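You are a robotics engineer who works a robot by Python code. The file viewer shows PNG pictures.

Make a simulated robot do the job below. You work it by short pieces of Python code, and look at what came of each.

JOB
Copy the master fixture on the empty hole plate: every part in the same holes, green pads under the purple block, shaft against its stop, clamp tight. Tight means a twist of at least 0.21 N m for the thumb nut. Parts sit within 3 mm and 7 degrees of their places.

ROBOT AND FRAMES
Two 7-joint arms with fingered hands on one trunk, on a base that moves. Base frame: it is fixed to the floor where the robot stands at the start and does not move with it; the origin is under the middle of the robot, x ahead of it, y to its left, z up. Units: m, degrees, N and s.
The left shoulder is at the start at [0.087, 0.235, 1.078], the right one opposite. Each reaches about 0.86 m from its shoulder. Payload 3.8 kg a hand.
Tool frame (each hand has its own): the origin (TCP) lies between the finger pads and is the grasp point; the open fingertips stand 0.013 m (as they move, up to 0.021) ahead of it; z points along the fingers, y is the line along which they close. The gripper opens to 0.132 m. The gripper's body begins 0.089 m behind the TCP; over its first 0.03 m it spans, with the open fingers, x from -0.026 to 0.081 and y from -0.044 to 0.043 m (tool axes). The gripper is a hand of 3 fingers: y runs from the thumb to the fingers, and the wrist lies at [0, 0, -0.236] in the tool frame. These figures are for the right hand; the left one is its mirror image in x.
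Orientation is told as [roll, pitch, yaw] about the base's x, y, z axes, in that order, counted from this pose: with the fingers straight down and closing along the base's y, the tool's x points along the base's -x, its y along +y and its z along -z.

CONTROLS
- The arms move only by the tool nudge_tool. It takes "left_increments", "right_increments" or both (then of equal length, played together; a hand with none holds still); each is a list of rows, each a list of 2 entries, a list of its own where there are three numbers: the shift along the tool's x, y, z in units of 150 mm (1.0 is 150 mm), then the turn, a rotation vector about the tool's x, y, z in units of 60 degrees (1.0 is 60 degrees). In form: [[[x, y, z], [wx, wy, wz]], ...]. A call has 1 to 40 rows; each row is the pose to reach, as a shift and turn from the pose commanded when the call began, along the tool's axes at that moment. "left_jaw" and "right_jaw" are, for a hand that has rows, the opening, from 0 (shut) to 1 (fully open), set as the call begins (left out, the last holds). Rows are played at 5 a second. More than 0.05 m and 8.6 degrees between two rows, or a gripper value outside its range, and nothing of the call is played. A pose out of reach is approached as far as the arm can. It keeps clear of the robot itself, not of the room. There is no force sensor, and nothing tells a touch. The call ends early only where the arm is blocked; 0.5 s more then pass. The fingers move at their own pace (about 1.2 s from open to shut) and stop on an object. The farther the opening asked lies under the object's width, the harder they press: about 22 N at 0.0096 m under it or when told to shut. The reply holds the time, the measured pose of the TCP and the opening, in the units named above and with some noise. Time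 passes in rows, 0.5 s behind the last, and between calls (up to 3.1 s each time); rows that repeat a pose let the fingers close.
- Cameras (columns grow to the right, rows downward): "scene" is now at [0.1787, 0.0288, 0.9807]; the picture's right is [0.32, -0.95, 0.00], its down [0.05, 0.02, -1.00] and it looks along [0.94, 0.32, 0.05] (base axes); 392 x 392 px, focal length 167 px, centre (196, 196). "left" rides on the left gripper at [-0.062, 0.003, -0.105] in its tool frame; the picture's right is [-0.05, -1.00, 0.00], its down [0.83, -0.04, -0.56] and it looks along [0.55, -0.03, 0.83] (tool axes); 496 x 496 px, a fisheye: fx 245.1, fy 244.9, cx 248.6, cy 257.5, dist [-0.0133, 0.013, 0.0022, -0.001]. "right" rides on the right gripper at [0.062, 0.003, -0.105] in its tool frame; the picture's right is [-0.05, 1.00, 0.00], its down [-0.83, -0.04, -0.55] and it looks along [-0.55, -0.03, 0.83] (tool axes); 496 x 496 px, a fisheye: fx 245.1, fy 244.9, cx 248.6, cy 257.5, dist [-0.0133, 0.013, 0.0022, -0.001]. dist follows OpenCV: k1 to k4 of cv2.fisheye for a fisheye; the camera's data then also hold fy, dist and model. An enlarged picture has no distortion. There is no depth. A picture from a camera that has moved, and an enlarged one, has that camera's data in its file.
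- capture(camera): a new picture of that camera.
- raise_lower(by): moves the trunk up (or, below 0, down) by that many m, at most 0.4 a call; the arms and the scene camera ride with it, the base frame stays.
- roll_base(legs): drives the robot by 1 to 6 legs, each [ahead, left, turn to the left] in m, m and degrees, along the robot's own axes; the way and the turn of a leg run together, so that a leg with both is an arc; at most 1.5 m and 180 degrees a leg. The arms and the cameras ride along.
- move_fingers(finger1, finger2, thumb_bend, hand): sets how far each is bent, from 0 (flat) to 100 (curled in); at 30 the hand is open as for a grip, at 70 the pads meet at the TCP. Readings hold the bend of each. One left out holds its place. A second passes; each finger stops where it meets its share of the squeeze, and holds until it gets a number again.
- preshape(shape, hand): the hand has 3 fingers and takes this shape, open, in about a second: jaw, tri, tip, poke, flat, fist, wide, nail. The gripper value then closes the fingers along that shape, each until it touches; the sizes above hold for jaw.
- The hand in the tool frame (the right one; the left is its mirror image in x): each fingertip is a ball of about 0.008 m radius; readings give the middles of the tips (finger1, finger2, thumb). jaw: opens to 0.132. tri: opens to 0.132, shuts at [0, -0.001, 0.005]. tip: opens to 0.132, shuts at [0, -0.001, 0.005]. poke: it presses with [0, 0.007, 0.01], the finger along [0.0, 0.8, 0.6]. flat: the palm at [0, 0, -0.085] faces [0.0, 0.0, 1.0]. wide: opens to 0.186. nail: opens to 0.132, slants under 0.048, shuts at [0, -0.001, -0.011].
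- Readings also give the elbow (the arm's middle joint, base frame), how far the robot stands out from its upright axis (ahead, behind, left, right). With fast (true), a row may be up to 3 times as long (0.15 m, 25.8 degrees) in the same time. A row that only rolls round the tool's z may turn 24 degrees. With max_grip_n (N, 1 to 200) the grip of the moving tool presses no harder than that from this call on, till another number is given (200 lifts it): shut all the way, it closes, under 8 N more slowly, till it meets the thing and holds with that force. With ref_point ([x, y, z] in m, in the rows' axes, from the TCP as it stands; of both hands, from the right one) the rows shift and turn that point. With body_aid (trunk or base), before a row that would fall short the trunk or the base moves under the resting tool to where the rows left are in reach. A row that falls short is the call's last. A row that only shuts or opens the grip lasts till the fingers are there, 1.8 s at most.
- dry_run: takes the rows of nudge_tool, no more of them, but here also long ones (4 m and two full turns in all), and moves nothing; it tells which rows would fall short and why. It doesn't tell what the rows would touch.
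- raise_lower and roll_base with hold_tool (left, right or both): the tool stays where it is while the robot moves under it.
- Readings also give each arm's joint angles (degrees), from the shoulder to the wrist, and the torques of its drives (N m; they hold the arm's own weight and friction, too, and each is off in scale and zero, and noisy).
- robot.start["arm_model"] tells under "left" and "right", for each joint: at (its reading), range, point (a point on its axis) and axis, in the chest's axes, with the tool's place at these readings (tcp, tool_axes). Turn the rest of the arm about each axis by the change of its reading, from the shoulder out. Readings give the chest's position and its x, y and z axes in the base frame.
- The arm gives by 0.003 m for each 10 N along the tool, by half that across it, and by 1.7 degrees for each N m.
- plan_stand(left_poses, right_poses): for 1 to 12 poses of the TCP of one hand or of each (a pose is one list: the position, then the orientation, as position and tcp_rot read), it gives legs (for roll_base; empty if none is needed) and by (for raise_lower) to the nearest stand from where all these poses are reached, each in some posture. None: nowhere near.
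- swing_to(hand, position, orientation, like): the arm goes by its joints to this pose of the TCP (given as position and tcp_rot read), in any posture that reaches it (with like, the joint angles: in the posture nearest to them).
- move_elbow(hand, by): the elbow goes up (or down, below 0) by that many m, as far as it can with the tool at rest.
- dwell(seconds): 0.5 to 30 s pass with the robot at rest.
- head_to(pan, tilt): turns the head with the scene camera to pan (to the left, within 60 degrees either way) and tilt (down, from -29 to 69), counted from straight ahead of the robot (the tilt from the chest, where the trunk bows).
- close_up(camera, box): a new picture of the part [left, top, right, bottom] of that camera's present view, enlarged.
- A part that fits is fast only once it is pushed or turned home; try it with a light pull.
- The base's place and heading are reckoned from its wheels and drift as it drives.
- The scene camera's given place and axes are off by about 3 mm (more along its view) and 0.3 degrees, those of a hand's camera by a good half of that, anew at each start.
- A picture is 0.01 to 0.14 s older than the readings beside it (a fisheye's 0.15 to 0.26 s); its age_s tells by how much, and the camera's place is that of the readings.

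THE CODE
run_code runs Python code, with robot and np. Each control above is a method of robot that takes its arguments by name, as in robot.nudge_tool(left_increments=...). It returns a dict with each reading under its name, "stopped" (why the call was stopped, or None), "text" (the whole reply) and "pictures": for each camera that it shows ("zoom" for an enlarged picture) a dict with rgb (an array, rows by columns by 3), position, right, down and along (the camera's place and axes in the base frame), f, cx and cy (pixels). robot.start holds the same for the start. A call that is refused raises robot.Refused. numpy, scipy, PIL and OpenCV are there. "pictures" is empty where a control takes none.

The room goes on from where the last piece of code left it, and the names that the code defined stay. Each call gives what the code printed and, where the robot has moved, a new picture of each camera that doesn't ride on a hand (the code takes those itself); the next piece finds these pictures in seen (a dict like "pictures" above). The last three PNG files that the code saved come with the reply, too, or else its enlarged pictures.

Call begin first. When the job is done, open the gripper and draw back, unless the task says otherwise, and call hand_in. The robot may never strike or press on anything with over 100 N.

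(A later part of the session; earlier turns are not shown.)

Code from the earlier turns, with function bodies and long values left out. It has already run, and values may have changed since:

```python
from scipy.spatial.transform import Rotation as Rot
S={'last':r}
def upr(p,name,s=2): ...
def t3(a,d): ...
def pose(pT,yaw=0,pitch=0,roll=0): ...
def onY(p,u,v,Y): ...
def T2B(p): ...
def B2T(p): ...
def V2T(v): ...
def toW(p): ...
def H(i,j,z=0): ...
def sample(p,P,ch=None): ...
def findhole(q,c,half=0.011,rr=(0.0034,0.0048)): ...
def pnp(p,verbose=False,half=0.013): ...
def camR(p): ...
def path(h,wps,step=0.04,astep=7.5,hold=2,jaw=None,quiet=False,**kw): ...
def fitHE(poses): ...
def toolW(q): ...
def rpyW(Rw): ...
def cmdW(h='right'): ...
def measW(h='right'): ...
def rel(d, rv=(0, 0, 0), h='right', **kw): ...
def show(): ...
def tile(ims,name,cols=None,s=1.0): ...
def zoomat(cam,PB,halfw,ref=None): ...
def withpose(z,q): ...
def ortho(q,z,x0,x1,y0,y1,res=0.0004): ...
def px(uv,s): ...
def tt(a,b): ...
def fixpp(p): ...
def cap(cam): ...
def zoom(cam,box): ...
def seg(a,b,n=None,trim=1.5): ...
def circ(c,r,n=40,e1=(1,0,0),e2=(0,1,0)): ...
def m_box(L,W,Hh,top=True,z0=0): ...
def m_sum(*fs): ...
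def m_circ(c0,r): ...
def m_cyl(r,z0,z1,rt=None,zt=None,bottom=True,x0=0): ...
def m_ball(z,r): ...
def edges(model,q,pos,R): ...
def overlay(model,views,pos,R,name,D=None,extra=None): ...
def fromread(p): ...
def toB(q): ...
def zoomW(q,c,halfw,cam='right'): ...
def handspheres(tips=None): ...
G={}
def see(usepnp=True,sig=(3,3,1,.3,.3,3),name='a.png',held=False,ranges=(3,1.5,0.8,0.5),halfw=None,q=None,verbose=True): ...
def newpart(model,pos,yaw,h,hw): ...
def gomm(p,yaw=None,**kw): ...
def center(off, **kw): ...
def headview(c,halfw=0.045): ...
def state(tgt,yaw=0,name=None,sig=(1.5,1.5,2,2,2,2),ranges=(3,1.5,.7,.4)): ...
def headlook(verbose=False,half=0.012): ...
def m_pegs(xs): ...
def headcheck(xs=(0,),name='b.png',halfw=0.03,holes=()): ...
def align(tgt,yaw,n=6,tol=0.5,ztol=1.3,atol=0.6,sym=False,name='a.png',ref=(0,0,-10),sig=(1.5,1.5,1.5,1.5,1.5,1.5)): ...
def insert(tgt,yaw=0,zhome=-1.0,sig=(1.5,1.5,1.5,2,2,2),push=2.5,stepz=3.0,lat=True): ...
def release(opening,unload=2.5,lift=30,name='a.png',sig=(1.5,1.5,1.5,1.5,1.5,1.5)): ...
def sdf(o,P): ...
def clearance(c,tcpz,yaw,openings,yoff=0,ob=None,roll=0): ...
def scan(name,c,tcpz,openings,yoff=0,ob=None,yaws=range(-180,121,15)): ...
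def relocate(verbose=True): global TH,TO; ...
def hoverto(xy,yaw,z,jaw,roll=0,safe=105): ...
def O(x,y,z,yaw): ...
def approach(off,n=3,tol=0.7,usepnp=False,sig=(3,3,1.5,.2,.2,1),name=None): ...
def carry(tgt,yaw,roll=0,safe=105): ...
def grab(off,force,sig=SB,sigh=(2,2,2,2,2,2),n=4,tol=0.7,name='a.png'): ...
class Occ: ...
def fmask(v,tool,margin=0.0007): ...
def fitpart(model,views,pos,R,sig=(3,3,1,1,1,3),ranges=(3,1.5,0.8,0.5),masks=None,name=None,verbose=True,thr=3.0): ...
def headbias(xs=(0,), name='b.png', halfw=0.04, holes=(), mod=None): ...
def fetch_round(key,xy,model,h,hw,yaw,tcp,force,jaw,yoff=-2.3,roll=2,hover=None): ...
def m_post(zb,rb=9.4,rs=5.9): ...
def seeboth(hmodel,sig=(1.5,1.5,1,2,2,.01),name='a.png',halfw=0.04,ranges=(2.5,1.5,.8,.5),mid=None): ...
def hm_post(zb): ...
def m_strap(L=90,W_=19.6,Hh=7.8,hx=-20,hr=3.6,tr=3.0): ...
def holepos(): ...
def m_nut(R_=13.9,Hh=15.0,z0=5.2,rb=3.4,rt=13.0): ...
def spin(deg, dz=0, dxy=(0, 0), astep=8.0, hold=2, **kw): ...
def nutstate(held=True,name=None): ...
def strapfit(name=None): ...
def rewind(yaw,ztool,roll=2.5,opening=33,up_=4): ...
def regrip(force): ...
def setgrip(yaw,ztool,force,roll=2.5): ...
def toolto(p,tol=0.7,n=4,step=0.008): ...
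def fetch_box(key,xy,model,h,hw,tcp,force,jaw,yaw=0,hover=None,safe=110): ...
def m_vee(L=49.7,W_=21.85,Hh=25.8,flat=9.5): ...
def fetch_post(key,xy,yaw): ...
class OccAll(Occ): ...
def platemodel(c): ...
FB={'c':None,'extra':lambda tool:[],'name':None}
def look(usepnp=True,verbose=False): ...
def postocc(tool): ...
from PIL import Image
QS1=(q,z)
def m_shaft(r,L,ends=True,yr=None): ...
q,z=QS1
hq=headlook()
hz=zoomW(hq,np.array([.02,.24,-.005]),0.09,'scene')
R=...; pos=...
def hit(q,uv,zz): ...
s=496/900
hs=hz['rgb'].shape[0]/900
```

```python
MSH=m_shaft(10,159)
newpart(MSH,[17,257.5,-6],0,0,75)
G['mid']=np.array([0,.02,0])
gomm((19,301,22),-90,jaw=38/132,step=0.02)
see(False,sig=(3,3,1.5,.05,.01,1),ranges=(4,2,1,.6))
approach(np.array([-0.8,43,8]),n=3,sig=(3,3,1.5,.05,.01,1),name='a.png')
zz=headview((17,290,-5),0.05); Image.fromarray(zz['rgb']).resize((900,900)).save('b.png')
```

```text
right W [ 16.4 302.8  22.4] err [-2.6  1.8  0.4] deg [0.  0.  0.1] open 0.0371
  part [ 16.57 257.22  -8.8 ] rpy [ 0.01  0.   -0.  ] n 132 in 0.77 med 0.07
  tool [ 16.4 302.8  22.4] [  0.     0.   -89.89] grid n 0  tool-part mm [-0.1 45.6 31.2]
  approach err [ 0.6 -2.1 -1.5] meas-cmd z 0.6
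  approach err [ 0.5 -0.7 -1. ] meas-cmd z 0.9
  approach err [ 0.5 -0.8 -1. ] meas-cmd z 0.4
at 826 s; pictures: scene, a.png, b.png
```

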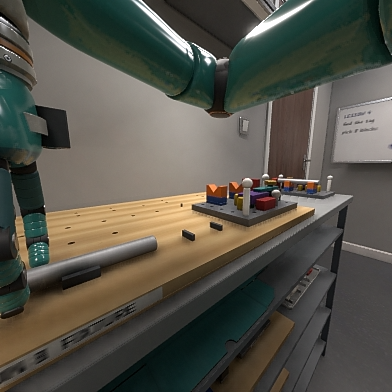

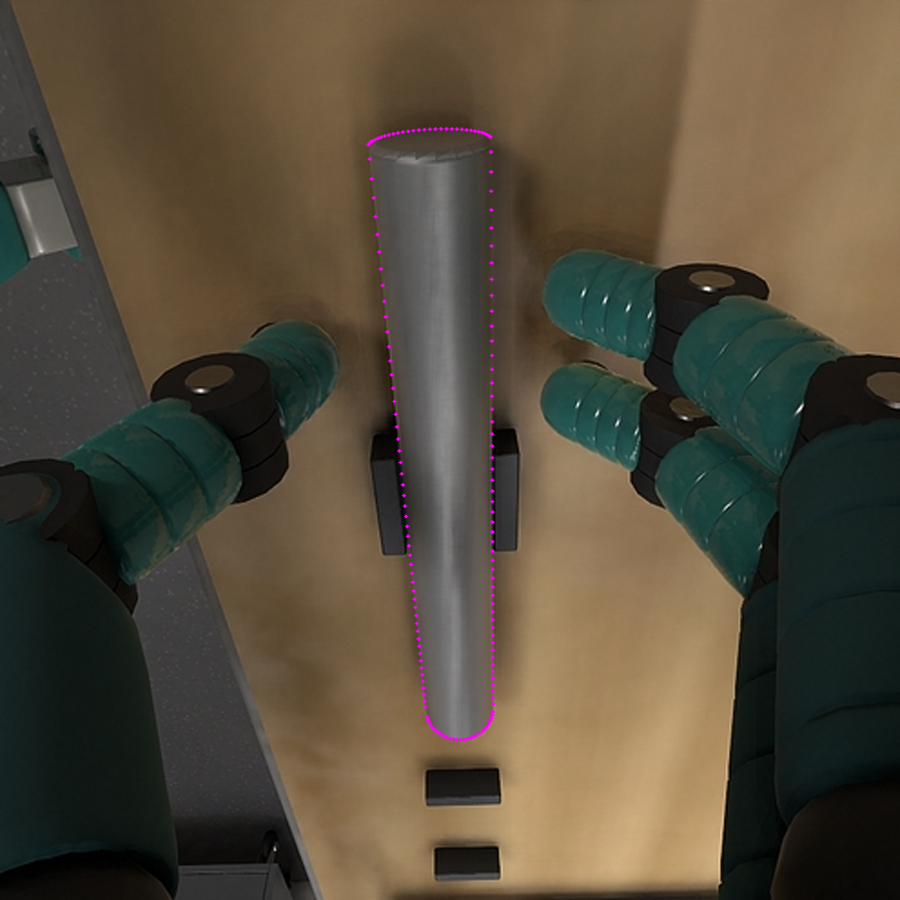

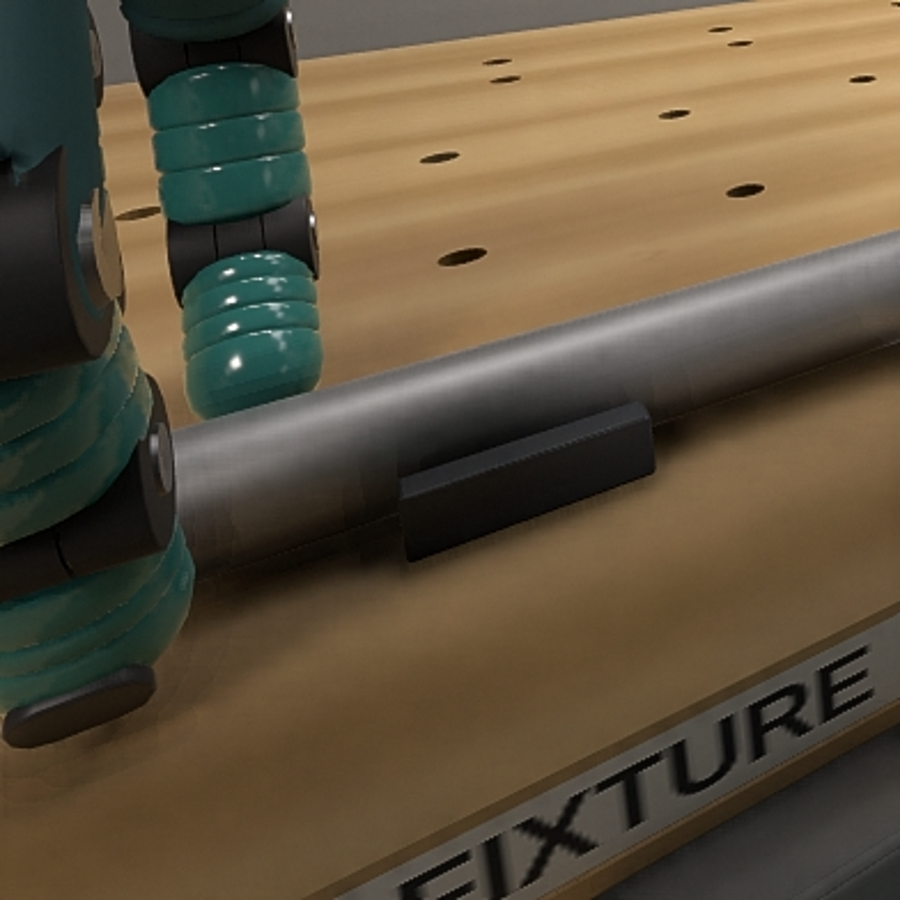

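```python
print((G['pos']*1000).round(1),(G['tool'][0]*1000).round(1),(cmdW()[0]*1000).round(1),(measW()[0]*1000).round(1),S['last']['right_joint torques'])
ims=[]
for k in range(2):
    rel((0,0,-1.3),quiet=True); print((cmdW()[0]*1000).round(1),(measW()[0]*1000).round(1),S['last']['right_joint torques'])
    zz=headview((0,300,-12),0.025); ims.append(np.array(Image.fromarray(zz['rgb']).resize((600,600))))
Image.fromarray(np.hstack(ims)).save('b.png')
```

```text
[ 15.5 258.1  -5.9] [ 15.2 300.4   1.1] [ 18.1 300.9   0.7] [ 15.2 300.4   1.1] [13.29, 4.04, 5.69, -0.2, 0.04, 0.17, 0.02]
[ 18.1 300.9  -0.6] [ 16.8 299.6  -1. ] [12.96, 3.21, 5.89, -0.57, 0.01, 0.06, 0.05]
[ 18.1 300.9  -1.9] [ 17.2 300.3  -1.5] [12.96, 3.05, 6.03, -0.22, 0.06, 0.1, 0.01]
at 827 s; pictures: scene, b.png
```

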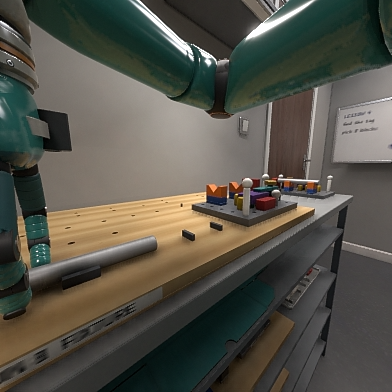

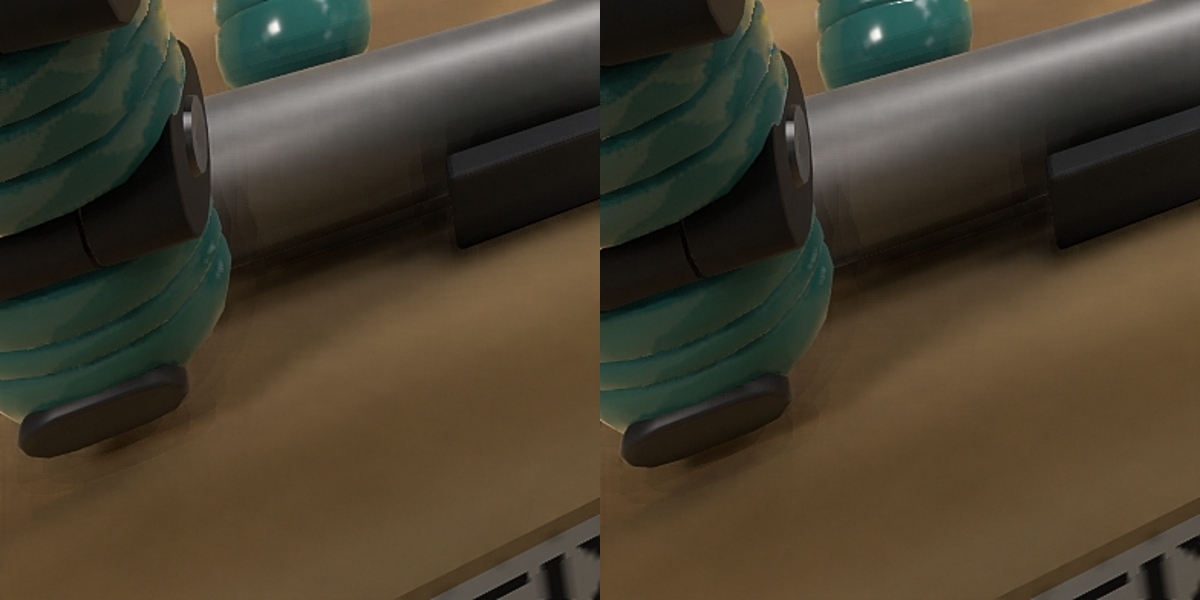

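```python
SS=(3,3,1.0,.05,.01,1)
see(False,sig=SS,name=None)
dx=(G['pos'][0]-G['tool'][0][0])*1000-0.5
rel((dx*0.7,0,0),quiet=True)
rel((0,0,0),jaw=0,hold=7,max_grip_n=12); print(S['last']['right_fingertips'])
see(False,sig=SS,name=None)
rel((0,33,0.8),step=0.004,quiet=True)
see(False,held=True,sig=(3,3,1,1,.01,1))
print(S['last']['right_opening'],S['last']['right_joint torques'])
zz=headview((17,290,-5),0.06); Image.fromarray(zz['rgb']).resize((900,900)).save('b.png')
```

```text
part [ 16.65 258.92  -6.11] rpy [-0.   -0.   -0.04] n 131 in 0.92 med 0.07
  tool [ 17.2 300.3  -1.5] [  0.     0.   -89.89] grid n 0  tool-part mm [ 0.6 41.4  4.6]
right W [ 16.4 300.2  -0.4] err [-1.  -0.6  1.5] deg [0.  0.  0.1] open 0.0157
[[0.012, 0.0146, 0.0051], [-0.0118, 0.0144, 0.0054], [-0.0001, -0.0157, 0.0045]]
  part [ 16.58 257.92  -4.95] rpy [-0.01 -0.    0.03] n 134 in 0.81 med 0.07
  tool [ 16.4 300.2  -0.4] [  0.     0.   -89.89] grid n 0  tool-part mm [-0.2 42.3  4.6]
  part [ 15.25 291.39  -5.32] rpy [ 0.72 -0.1   0.23] n 134 in 0.89 med 0.06
  tool [ 14.9 333.3  -0.5] [  0.1    0.1  -89.89] grid n 0  tool-part mm [-0.4 41.9  4.8]
0.0163 [13.12, 4.23, 6.11, 0.55, -0.03, 0.13, 0.0]
at 833 s; pictures: scene, a.png, b.png
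```

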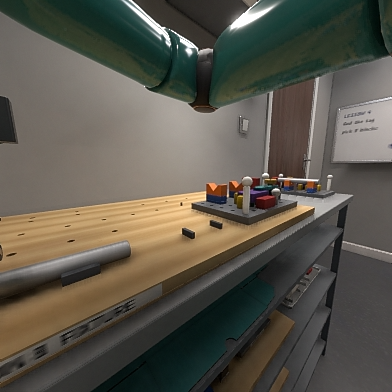

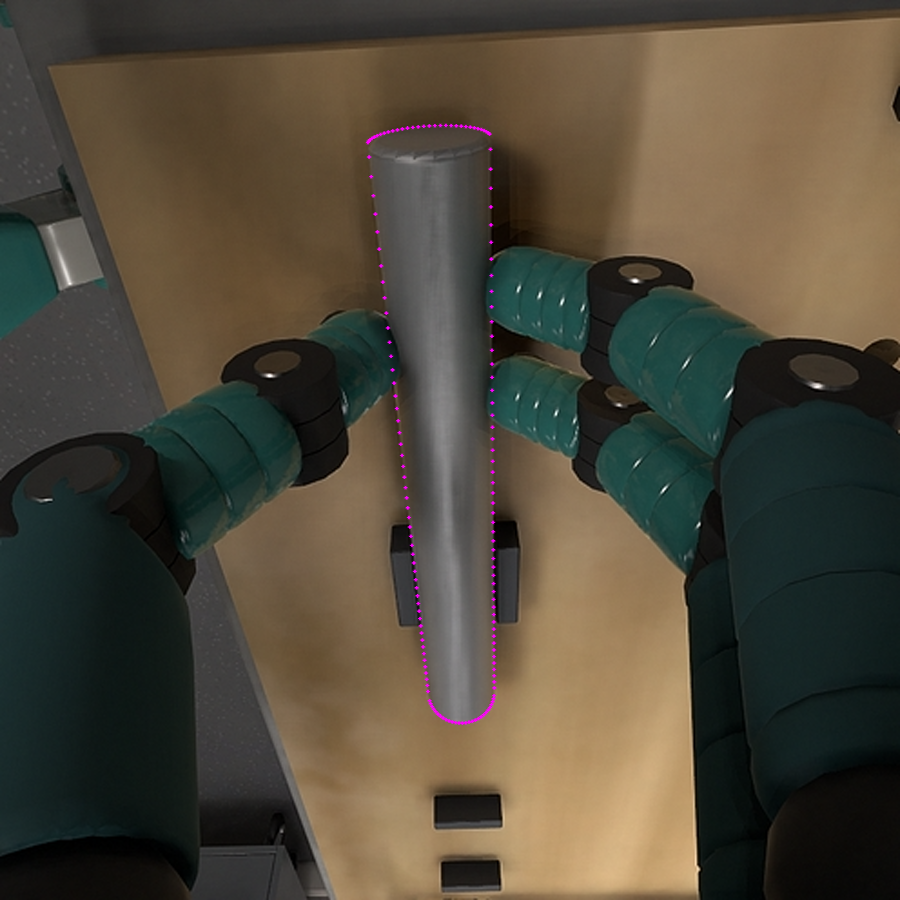

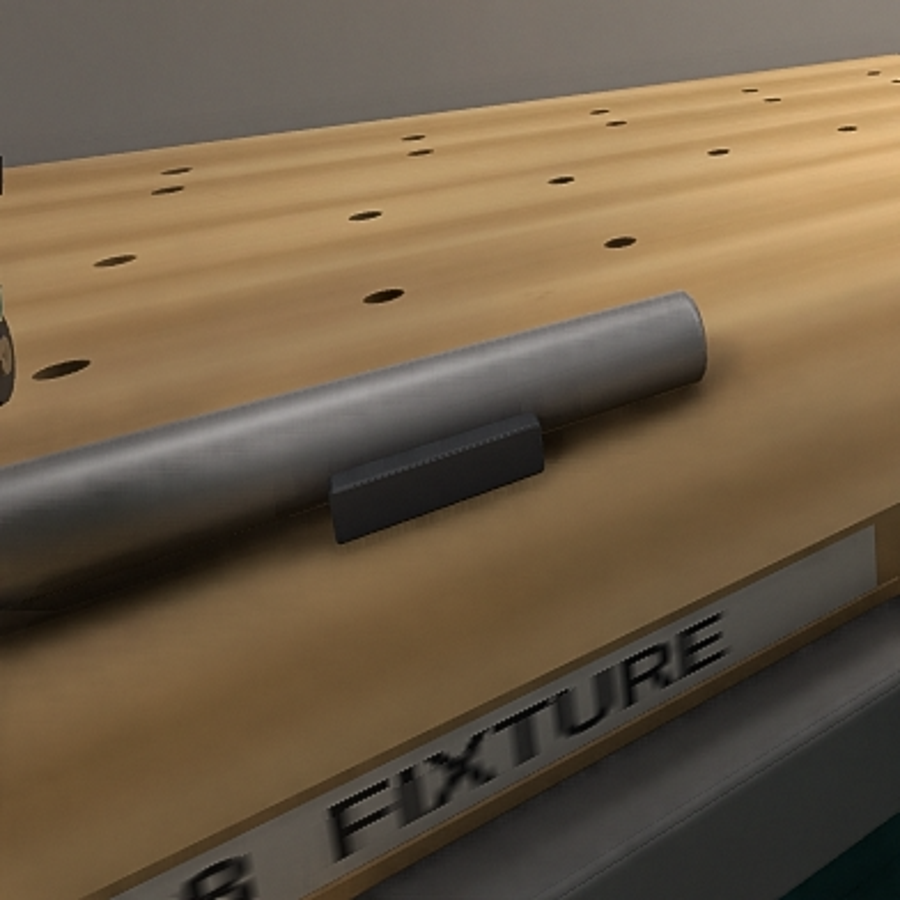

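```python
rel((0,0,-0.5),quiet=True)
rel((0,0,0),jaw=34/132,hold=5,quiet=True)
G['R']=np.eye(3); G['mid']=np.array([0,.0,0]); G['hw']=0.085
rel((0.5,-32.5,2),step=0.01,quiet=True)
rel((0,0,-2),quiet=True)
see(False,sig=SS,name=None)
d=(G['pos']-G['tool'][0])*1000+[-0.4,9,0]; d[2]=-1.6-G['tool'][0][2]*1000; print(d)
rel(d*0.7,quiet=True); see(False,sig=SS,name=None)
rel((0,0,0),jaw=0,hold=7,max_grip_n=20); print(S['last']['right_fingertips'],S['last']['right_joint torques'])
see(False,sig=SS,name=None)
rel((0,0,6),step=0.002,quiet=True)
see(False,held=True,sig=(2,2,3,2,.01,1),name='a.png'); print(S['last']['right_opening'],S['last']['right_fingertips'],S['last']['right_joint torques'])
zz=headview((17,270,0),0.06); Image.fromarray(zz['rgb']).resize((900,900)).save('b.png')
```

```text
part [ 15.86 291.06  -5.73] rpy [ 0.   -0.    0.12] n 146 in 0.82 med 0.10
  tool [ 16.9 300.8  -0.5] [  0.     0.1  -89.89] grid n 0  tool-part mm [1.  9.8 5.3]
[-1.40612775 -0.76485511 -1.12758963]
  part [ 17.14 291.57  -6.03] rpy [ 0.  -0.   0.1] n 141 in 0.84 med 0.12
  tool [ 15.7 300.3  -2. ] [  0.1    0.1  -89.89] grid n 0  tool-part mm [-1.5  8.8  4.1]
right W [ 15.7 300.2  -2.3] err [-1.1 -0.6  0.1] deg [0.  0.  0.1] open 0.015
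[[0.0117, 0.0161, 0.0053], [-0.0121, 0.0155, 0.0051], [-0.0006, -0.0154, 0.0036]] [13.16, 3.63, 6.26, -0.27, 0.06, 0.12, 0.03]
  part [ 16.63 291.33  -5.9 ] rpy [ 0.   -0.    0.01] n 134 in 0.90 med 0.06
  tool [ 15.7 300.2  -2.3] [  0.     0.   -89.89] grid n 0  tool-part mm [-0.9  8.9  3.6]
  part [ 16.1  290.03   0.84] rpy [ 0.94 -0.    0.1 ] n 132 in 0.89 med 0.10
  tool [ 15.2 299.    4.3] [  0.     0.1  -89.89] grid n 0  tool-part mm [-0.9  9.   3.5]
0.015 [[0.0117, 0.0161, 0.0053], [-0.0121, 0.0155, 0.0051], [-0.0006, -0.0154, 0.0036]] [13.38, 3.91, 5.8, -0.27, -0.04, 0.13, 0.02]
at 843 s; pictures: scene, a.png, b.png
```

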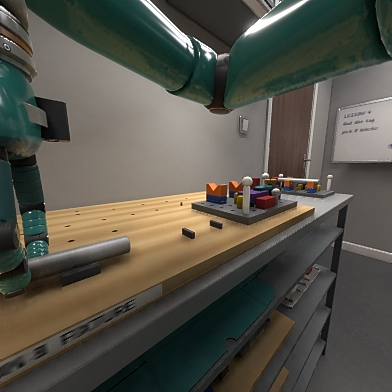

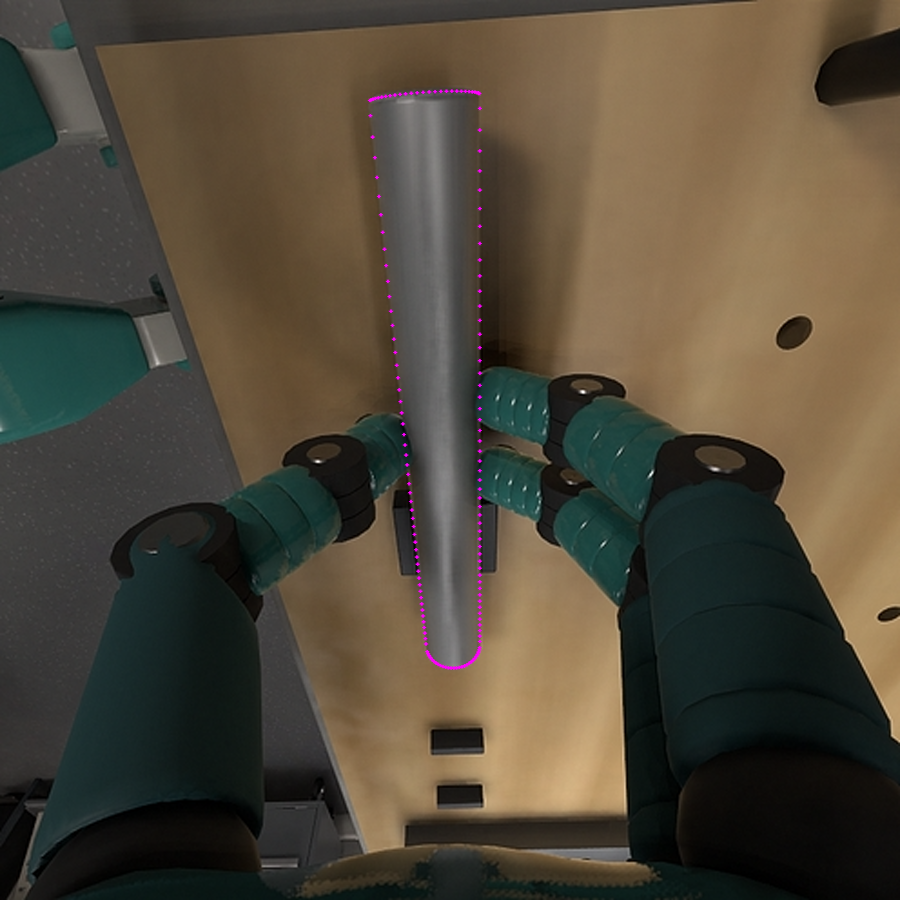

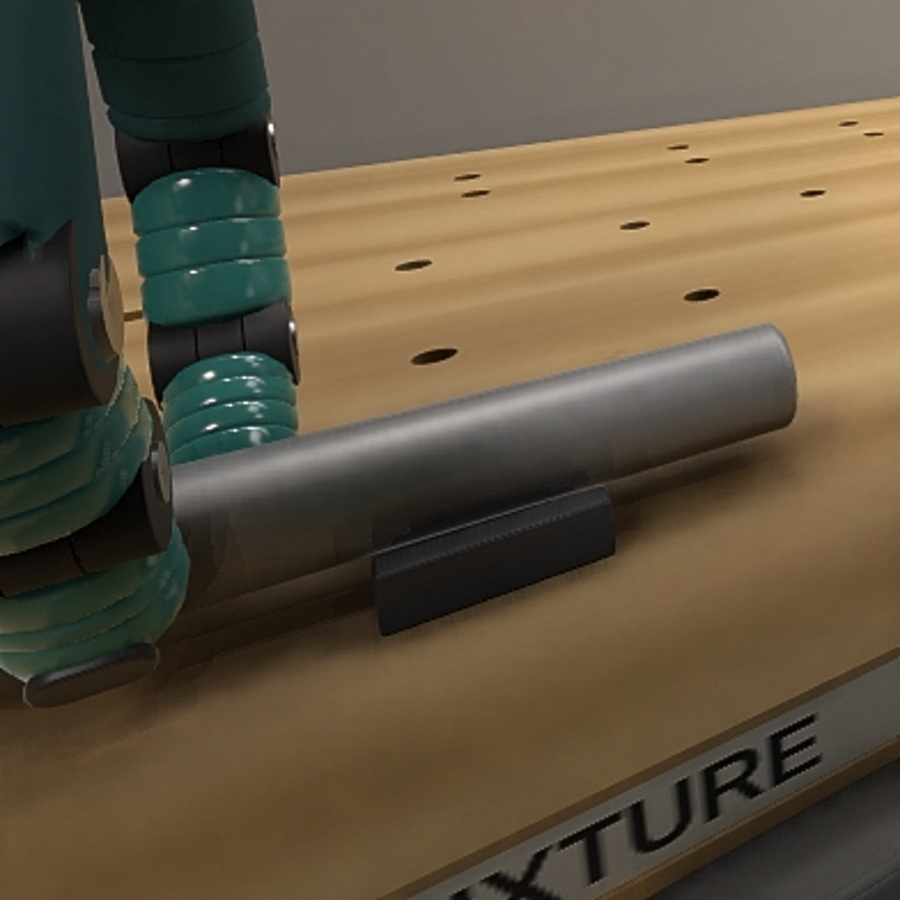

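```python
rel((0,0,12),step=0.004,quiet=True)
see(False,held=True,sig=(2,2,3,2,.01,1),name=None)
gomm((16,299,100),-90,step=0.02,quiet=True)
gomm((105,-75,100),-90,step=0.025,quiet=True)
gomm((105,-75,72),-90,step=0.015)
FB['c']=None
q=look(True); print(q['n'])
see(True,held=True,sig=(2,2,3,2,.01,1),q=q)
Image.fromarray(q['rgb']).resize((992,992)).save('b.png')
```

```text
part [ 16.78 291.51  12.13] rpy [ 0.87 -0.    0.11] n 140 in 0.89 med 0.04
  tool [ 15.9 300.6  15.7] [  0.     0.1  -89.89] grid n 0  tool-part mm [-0.9  9.1  3.6]
right W [104.2 -75.1  74.2] err [-0.8 -0.1  2.2] deg [0.  0.  0.1] open 0.0152
  (no grid fit)
0
  part [104.97 -83.59  70.69] rpy [ 0.68 -0.   -0.04] n 137 in 0.91 med 0.05
  tool [104.2 -75.1  74.2] [  0.     0.   -89.89] grid n 0  tool-part mm [-0.8  8.5  3.5]
at 850 s; pictures: scene, a.png, b.png
```

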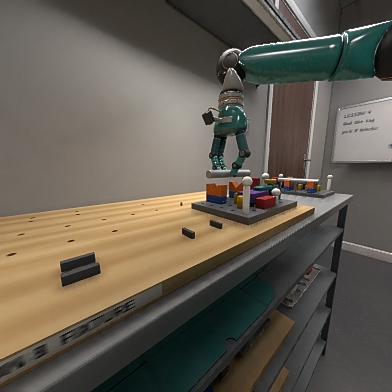

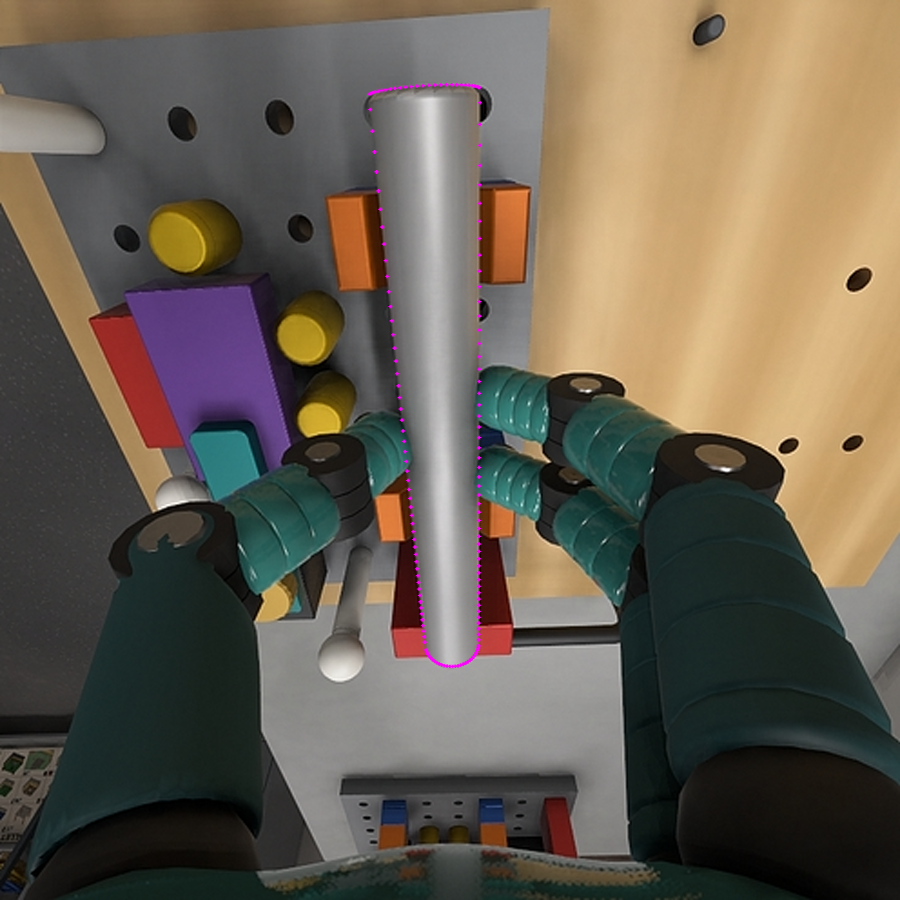

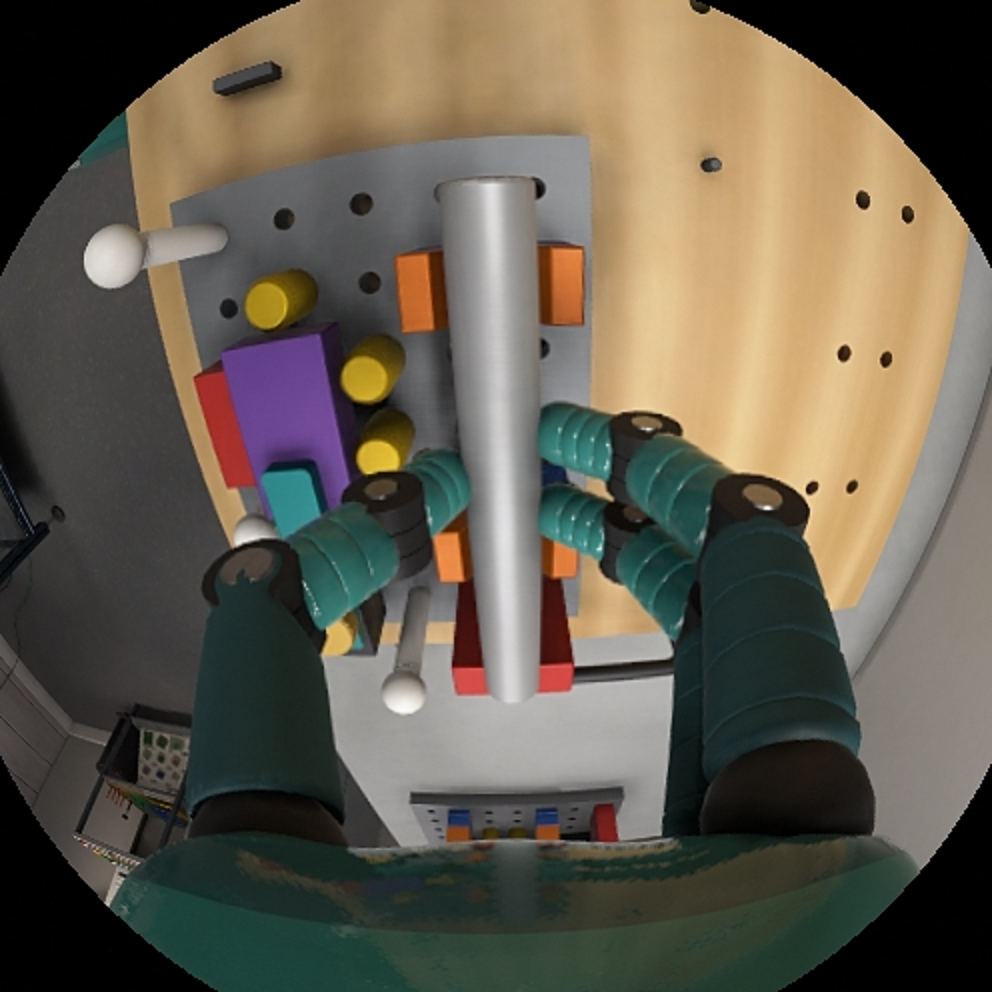

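```python
FB['c']=np.array([.075,-.03,0]); FB['extra']=lambda t:[]; FB['name']='b.png'
SH=(2,2,2,2,.01,1)
def shstate(name=None):
    see(True,held=True,sig=SH,name=name,verbose=False)
    print('  shaft',(G['pos']*1000).round(2),Rot.from_matrix(G['R']).as_euler('xyz',degrees=True).round(2),'tool-part',((G['tool'][0]-G['pos'])*1000).round(1),'tool-cmd',((G['tool'][0]-cmdW()[0])*1000).round(1),'grid',G['q']['n'],S['last']['right_joint torques'][:4])
shstate()
d=np.array([105,-84,52])-G['pos']*1000; rel(d,step=0.008,quiet=True); shstate('a.png')
zz=headview((105,-90,40),0.07); Image.fromarray(zz['rgb']).resize((900,900)).save('c.png')
```

```text
shaft [105.13 -82.62  69.28] [ 0.71  0.04 -0.01] tool-part [-0.8  8.5  3.5] tool-cmd [-0.7  0.9  0.8] grid -1 [8.51, 6.63, 6.94, -1.5]
  shaft [104.11 -83.82  51.44] [ 0.86  0.03 -0.05] tool-part [-0.8  9.1  3.5] tool-cmd [-1.6  1.6  0.2] grid -1 [8.11, 7.27, 6.7, -1.39]
at 851 s; pictures: scene, b.png, a.png, c.png
```

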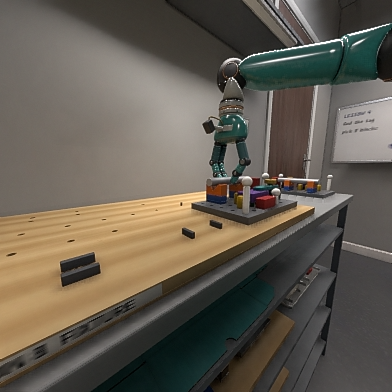

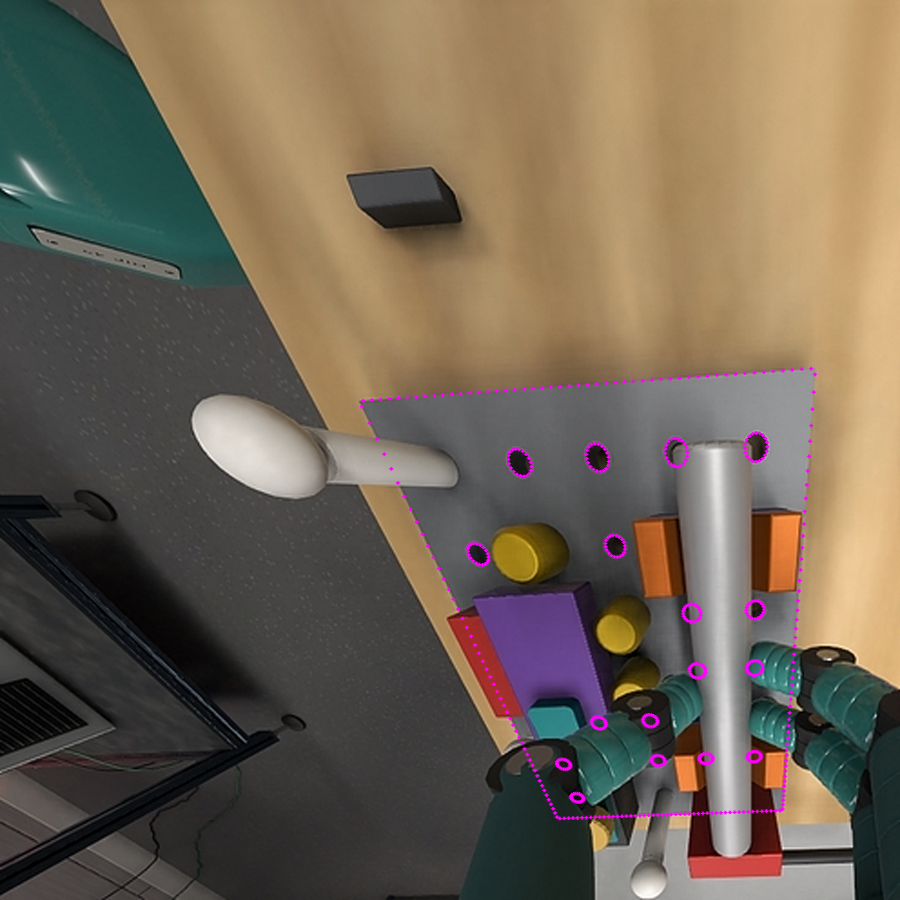

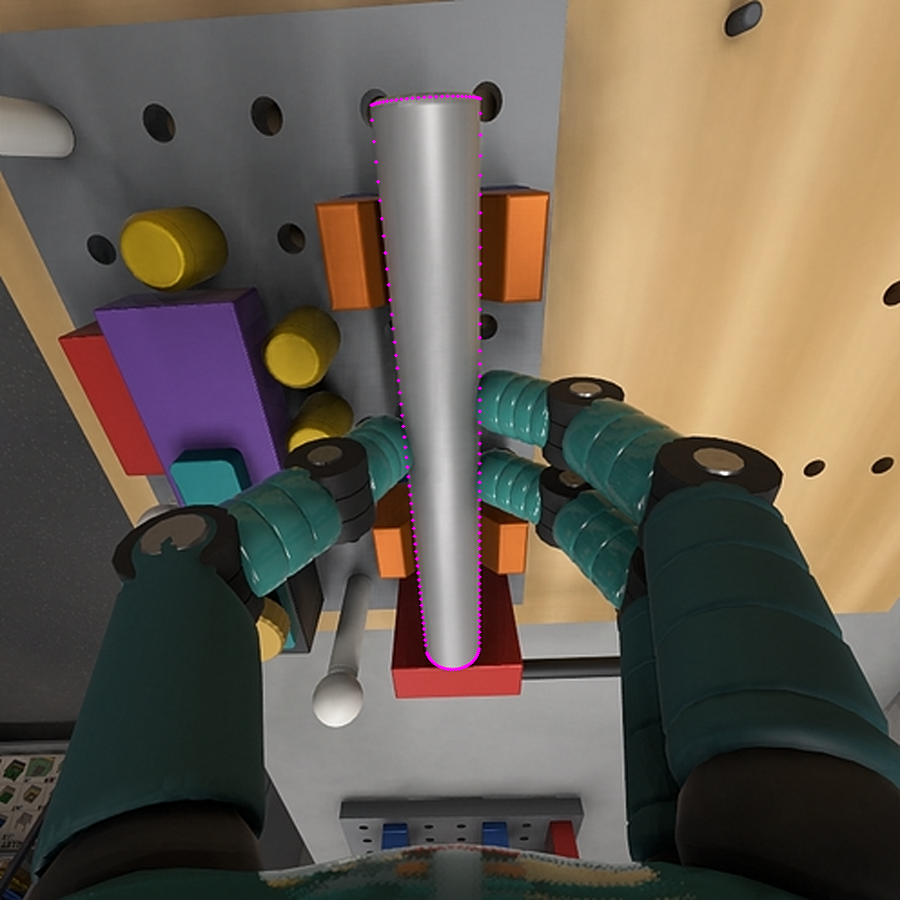

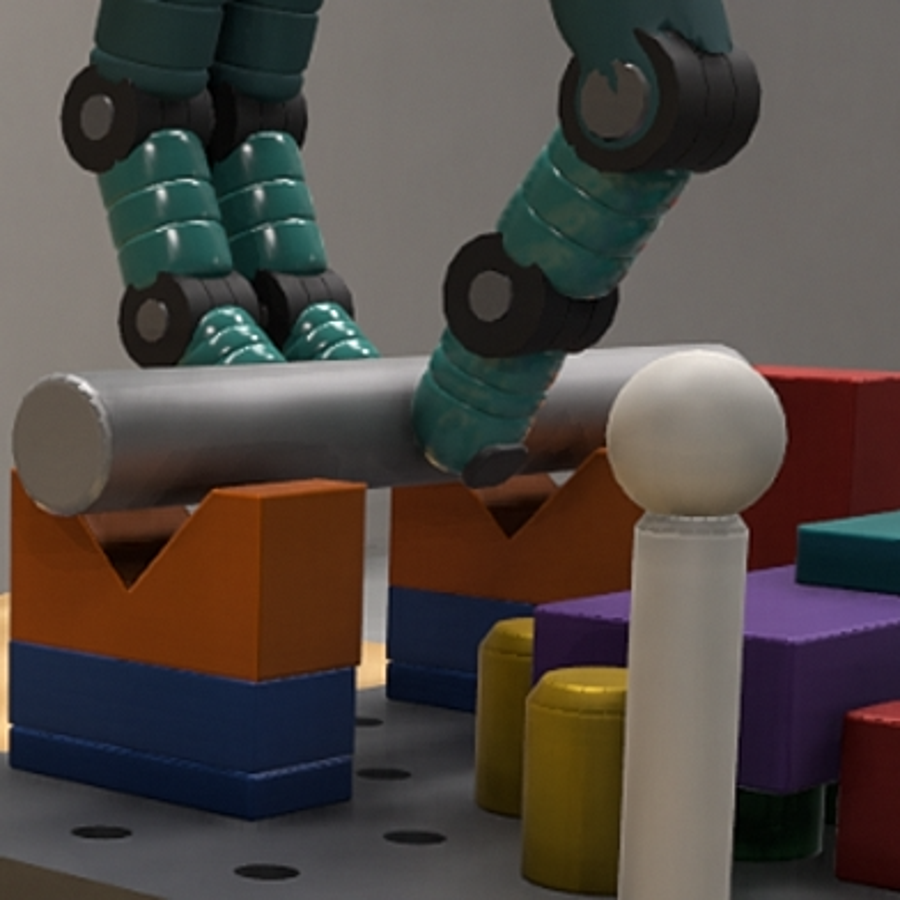

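```python
FB['name']=None
for k in range(6):
    e=105-G['pos'][0]*1000
    rel((0.4*np.clip(e,-1,1),0,-1.8),step=0.002,quiet=True); shstate()
    if (G['tool'][0]-cmdW()[0])[2]*1000>1.3 or G['pos'][2]<0.0435: break
zz=headview((105,-90,40),0.07); Image.fromarray(zz['rgb']).resize((900,900)).save('c.png')
```

```text
shaft [104.58 -85.07  49.13] [0.82 0.04 0.  ] tool-part [-0.8  9.1  3.7] tool-cmd [-1.5  0.4 -0.1] grid -1 [7.96, 6.55, 6.33, -1.15]
  shaft [104.78 -85.06  47.42] [ 0.7   0.02 -0.01] tool-part [-0.8  9.1  3.6] tool-cmd [-1.4  0.4 -0.1] grid -1 [7.92, 6.86, 6.24, -1.13]
  shaft [105.04 -85.06  45.39] [0.63 0.03 0.01] tool-part [-0.8  9.1  3.6] tool-cmd [-1.2  0.4 -0.3] grid -1 [7.85, 6.98, 6.58, -0.95]
  shaft [104.46 -84.3   44.23] [-0.21 -0.06  0.11] tool-part [-0.8  9.1  3.6] tool-cmd [-1.8  1.2  0.3] grid -1 [7.81, 6.62, 5.88, -1.29]
  shaft [104.84 -84.54  43.42] [-0.21 -0.05  0.2 ] tool-part [-0.8  9.1  3.4] tool-cmd [-1.7  0.9  1.1] grid -1 [6.81, 6.27, 5.02, -0.89]
at 854 s; pictures: scene, c.png
```

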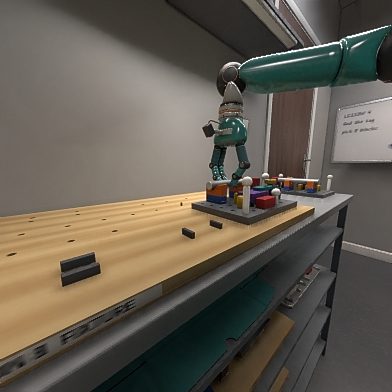

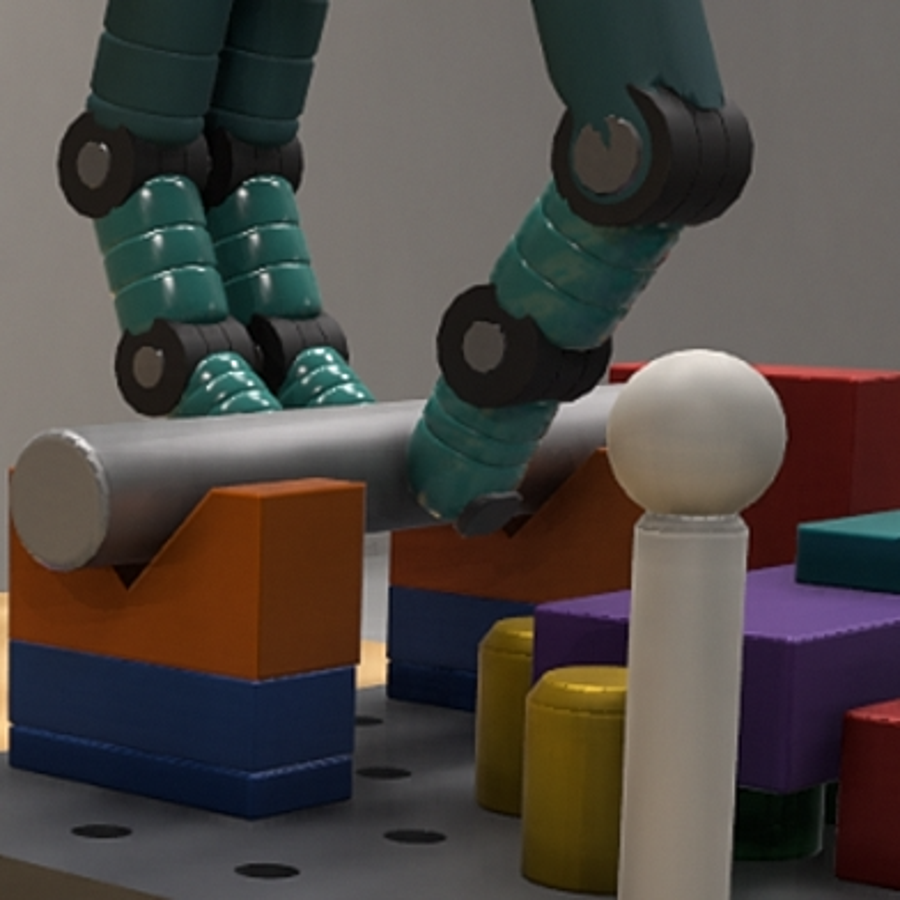

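```python
rel((0,0,1.6),quiet=True); shstate()
rel((0,0,0),jaw=0,hold=5,max_grip_n=4,quiet=True); shstate(); print(S['last']['right_opening'])
def stopfit(name=None):
    z=zoomW(G['q'],np.array([.105,-.175,.04]),0.04)
    m=lambda c:[seg((-25,-10,55),(25,-10,55)),seg((-25,10,55),(-11,10,55)),seg((11,10,55),(25,10,55)),seg((-25,-10,55),(-25,10,55)),seg((25,-10,55),(25,10,55)),seg((-25,10,30),(-25,10,55)),seg((25,10,30),(25,10,55))]
    pos,R=fitpart(m,[z],np.array([.105,-.18,0]),np.eye(3),sig=(1,2,.05,.01,.01,.5),masks=[Occ(G['tool'],0.002)],ranges=(2.5,1.5,.8,.5),name=name,verbose=False)
    print('  stop top',(pos*1000).round(2))
stopfit()
for k in range(3):
    rel((0,-1.6,0),step=0.001,quiet=True); shstate(); stopfit('a.png')
```

```text
shaft [104.77 -84.56  43.41] [-0.28  0.04  0.13] tool-part [-0.8  9.1  3.5] tool-cmd [-1.7  0.9 -0.4] grid -1 [7.3, 6.81, 5.9, -0.82]
  shaft [104.44 -84.47  43.36] [-0.25 -0.05  0.06] tool-part [-0.3  9.1  4.1] tool-cmd [-1.6  1.   0.2] grid -1 [7.37, 6.82, 5.28, -1.29]
0.0153
  stop top [ 105.09 -179.39   -0.  ]
  shaft [104.37 -85.3   43.18] [-0.38  0.01  0.04] tool-part [-0.2  8.9  4.5] tool-cmd [-1.5  1.6  0.3] grid -1 [6.95, 7.56, 5.82, -1.14]
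  stop top [ 105.01 -179.35   -0.  ]
  shaft [104.43 -86.96  43.12] [-0.37  0.01  0.05] tool-part [-0.1  9.   4.6] tool-cmd [-1.3  1.6  0.4] grid -1 [7.58, 7.44, 5.56, -0.77]
  stop top [ 104.96 -179.09   -0.  ]
  shaft [104.35 -88.77  43.18] [-0.4   0.01  0.03] tool-part [-0.2  9.   4.7] tool-cmd [-1.5  1.4  0.5] grid -1 [7.37, 7.34, 5.95, -0.88]
  stop top [ 105.02 -179.32   -0.  ]
at 860 s; pictures: scene, a.png
```

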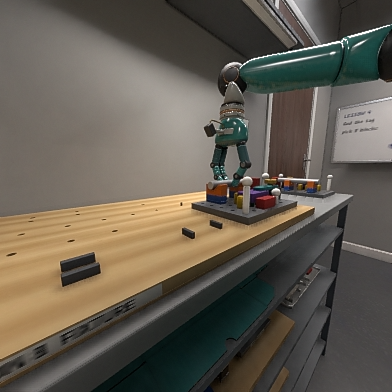

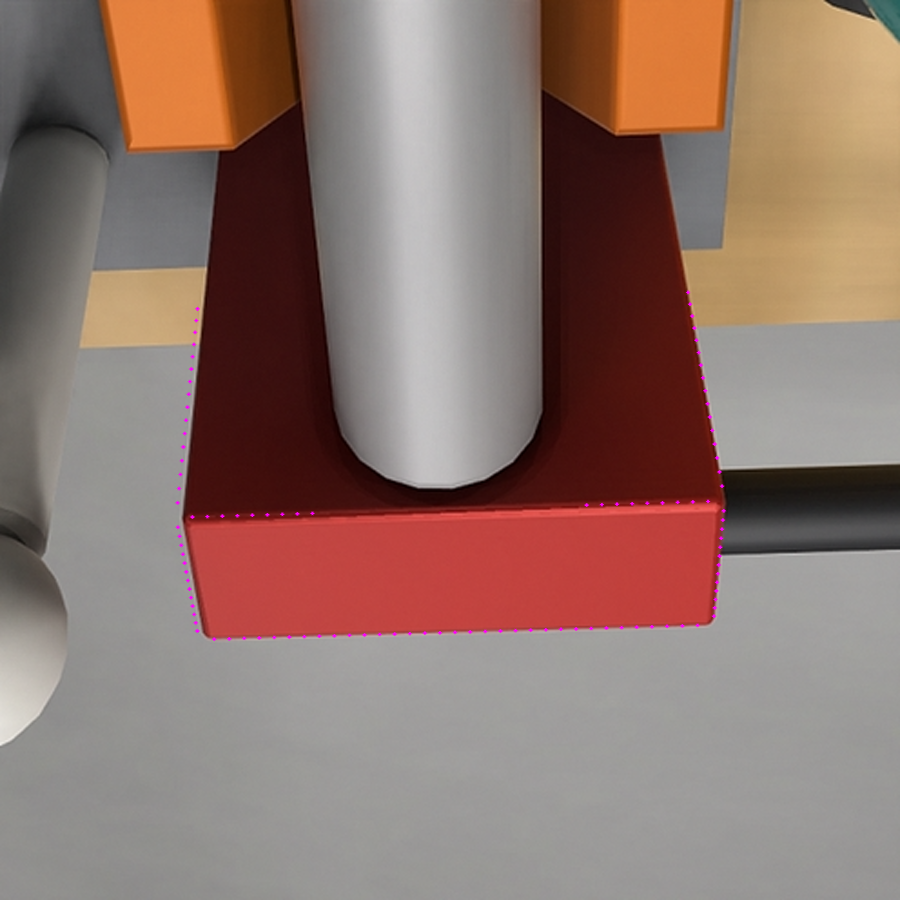

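```python
for k in range(3):
    rel((0,-1.0,0),step=0.001,quiet=True); shstate(); stopfit('a.png')
```

```text
shaft [104.51 -90.13  43.27] [-0.23  0.02  0.02] tool-part [-0.5  8.9  4.8] tool-cmd [-1.7  1.   0.8] grid -1 [7.68, 6.56, 5.43, -1.05]
  stop top [ 105.06 -179.4    -0.  ]
  shaft [104.53 -91.14  43.22] [-0.18  0.01  0.01] tool-part [-0.5  8.9  4.8] tool-cmd [-1.7  0.9  0.7] grid -1 [7.3, 7.91, 5.86, -1.37]
  stop top [ 104.97 -180.63    0.  ]
  shaft [104.66 -91.89  43.22] [-0.3  -0.    0.05] tool-part [-0.6  8.8  4.5] tool-cmd [-1.6  1.1  0.4] grid -1 [7.75, 6.74, 5.91, -1.4]
  stop top [ 104.95 -181.76    0.  ]
at 863 s; pictures: scene, a.png
```

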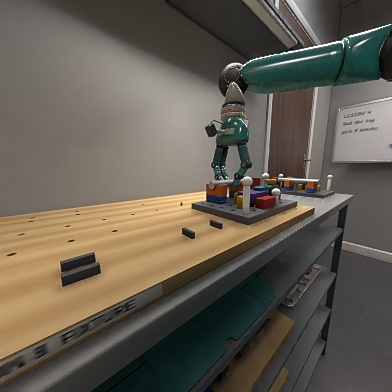

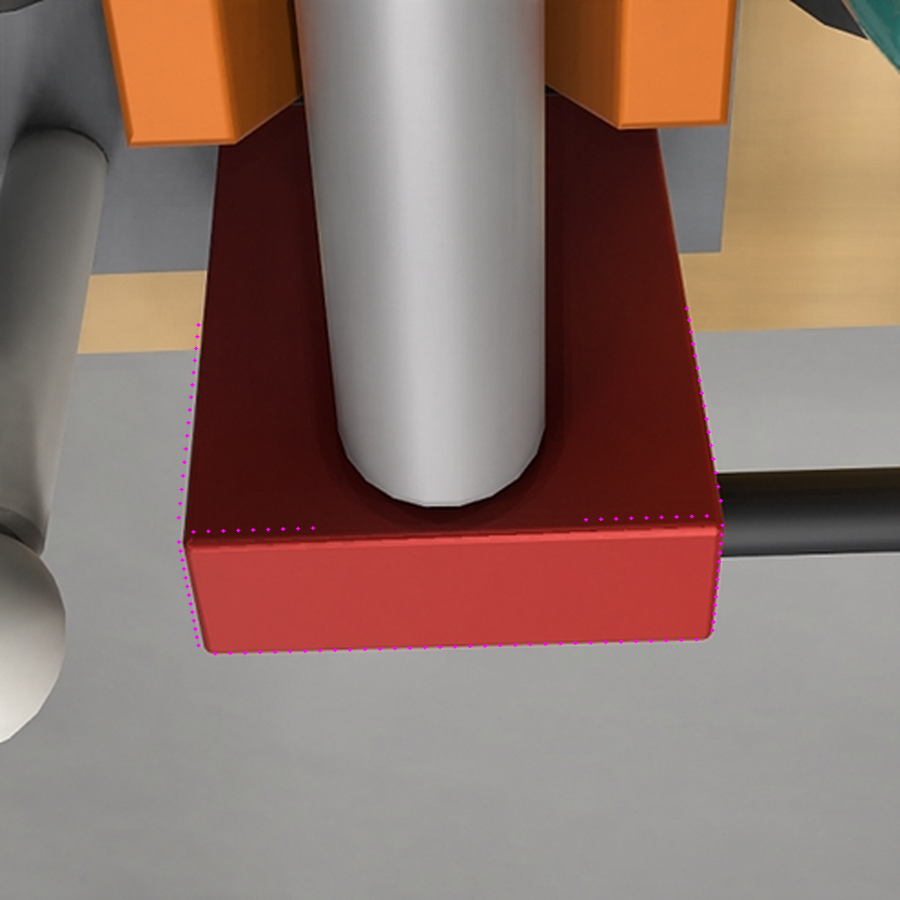

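```python
for k in range(4):
    rel((0,0.5,0),step=0.001,quiet=True); shstate(); stopfit('a.png')
    if G['pos'][1]*1000>-90.75: break
```

```text
shaft [104.63 -92.15  43.33] [-0.21  0.01 -0.  ] tool-part [-0.6  9.   4.6] tool-cmd [-1.7  0.5  0.6] grid -1 [7.4, 6.51, 6.08, -1.05]
  stop top [ 105.09 -182.21   -0.  ]
  shaft [104.39 -91.64  43.36] [-0.2  -0.07  0.01] tool-part [-0.8  9.   4.1] tool-cmd [-2.1  0.6  0.2] grid -1 [7.06, 6.98, 5.11, -0.83]
  stop top [ 105.01 -181.46    0.  ]
  shaft [104.36 -90.35  43.32] [-0.2   0.01  0.01] tool-part [-1.   9.1  4.2] tool-cmd [-2.3  1.4  0.2] grid -1 [7.39, 6.51, 5.5, -0.98]
  stop top [ 104.94 -179.49   -0.  ]
at 865 s; pictures: scene, a.png
```

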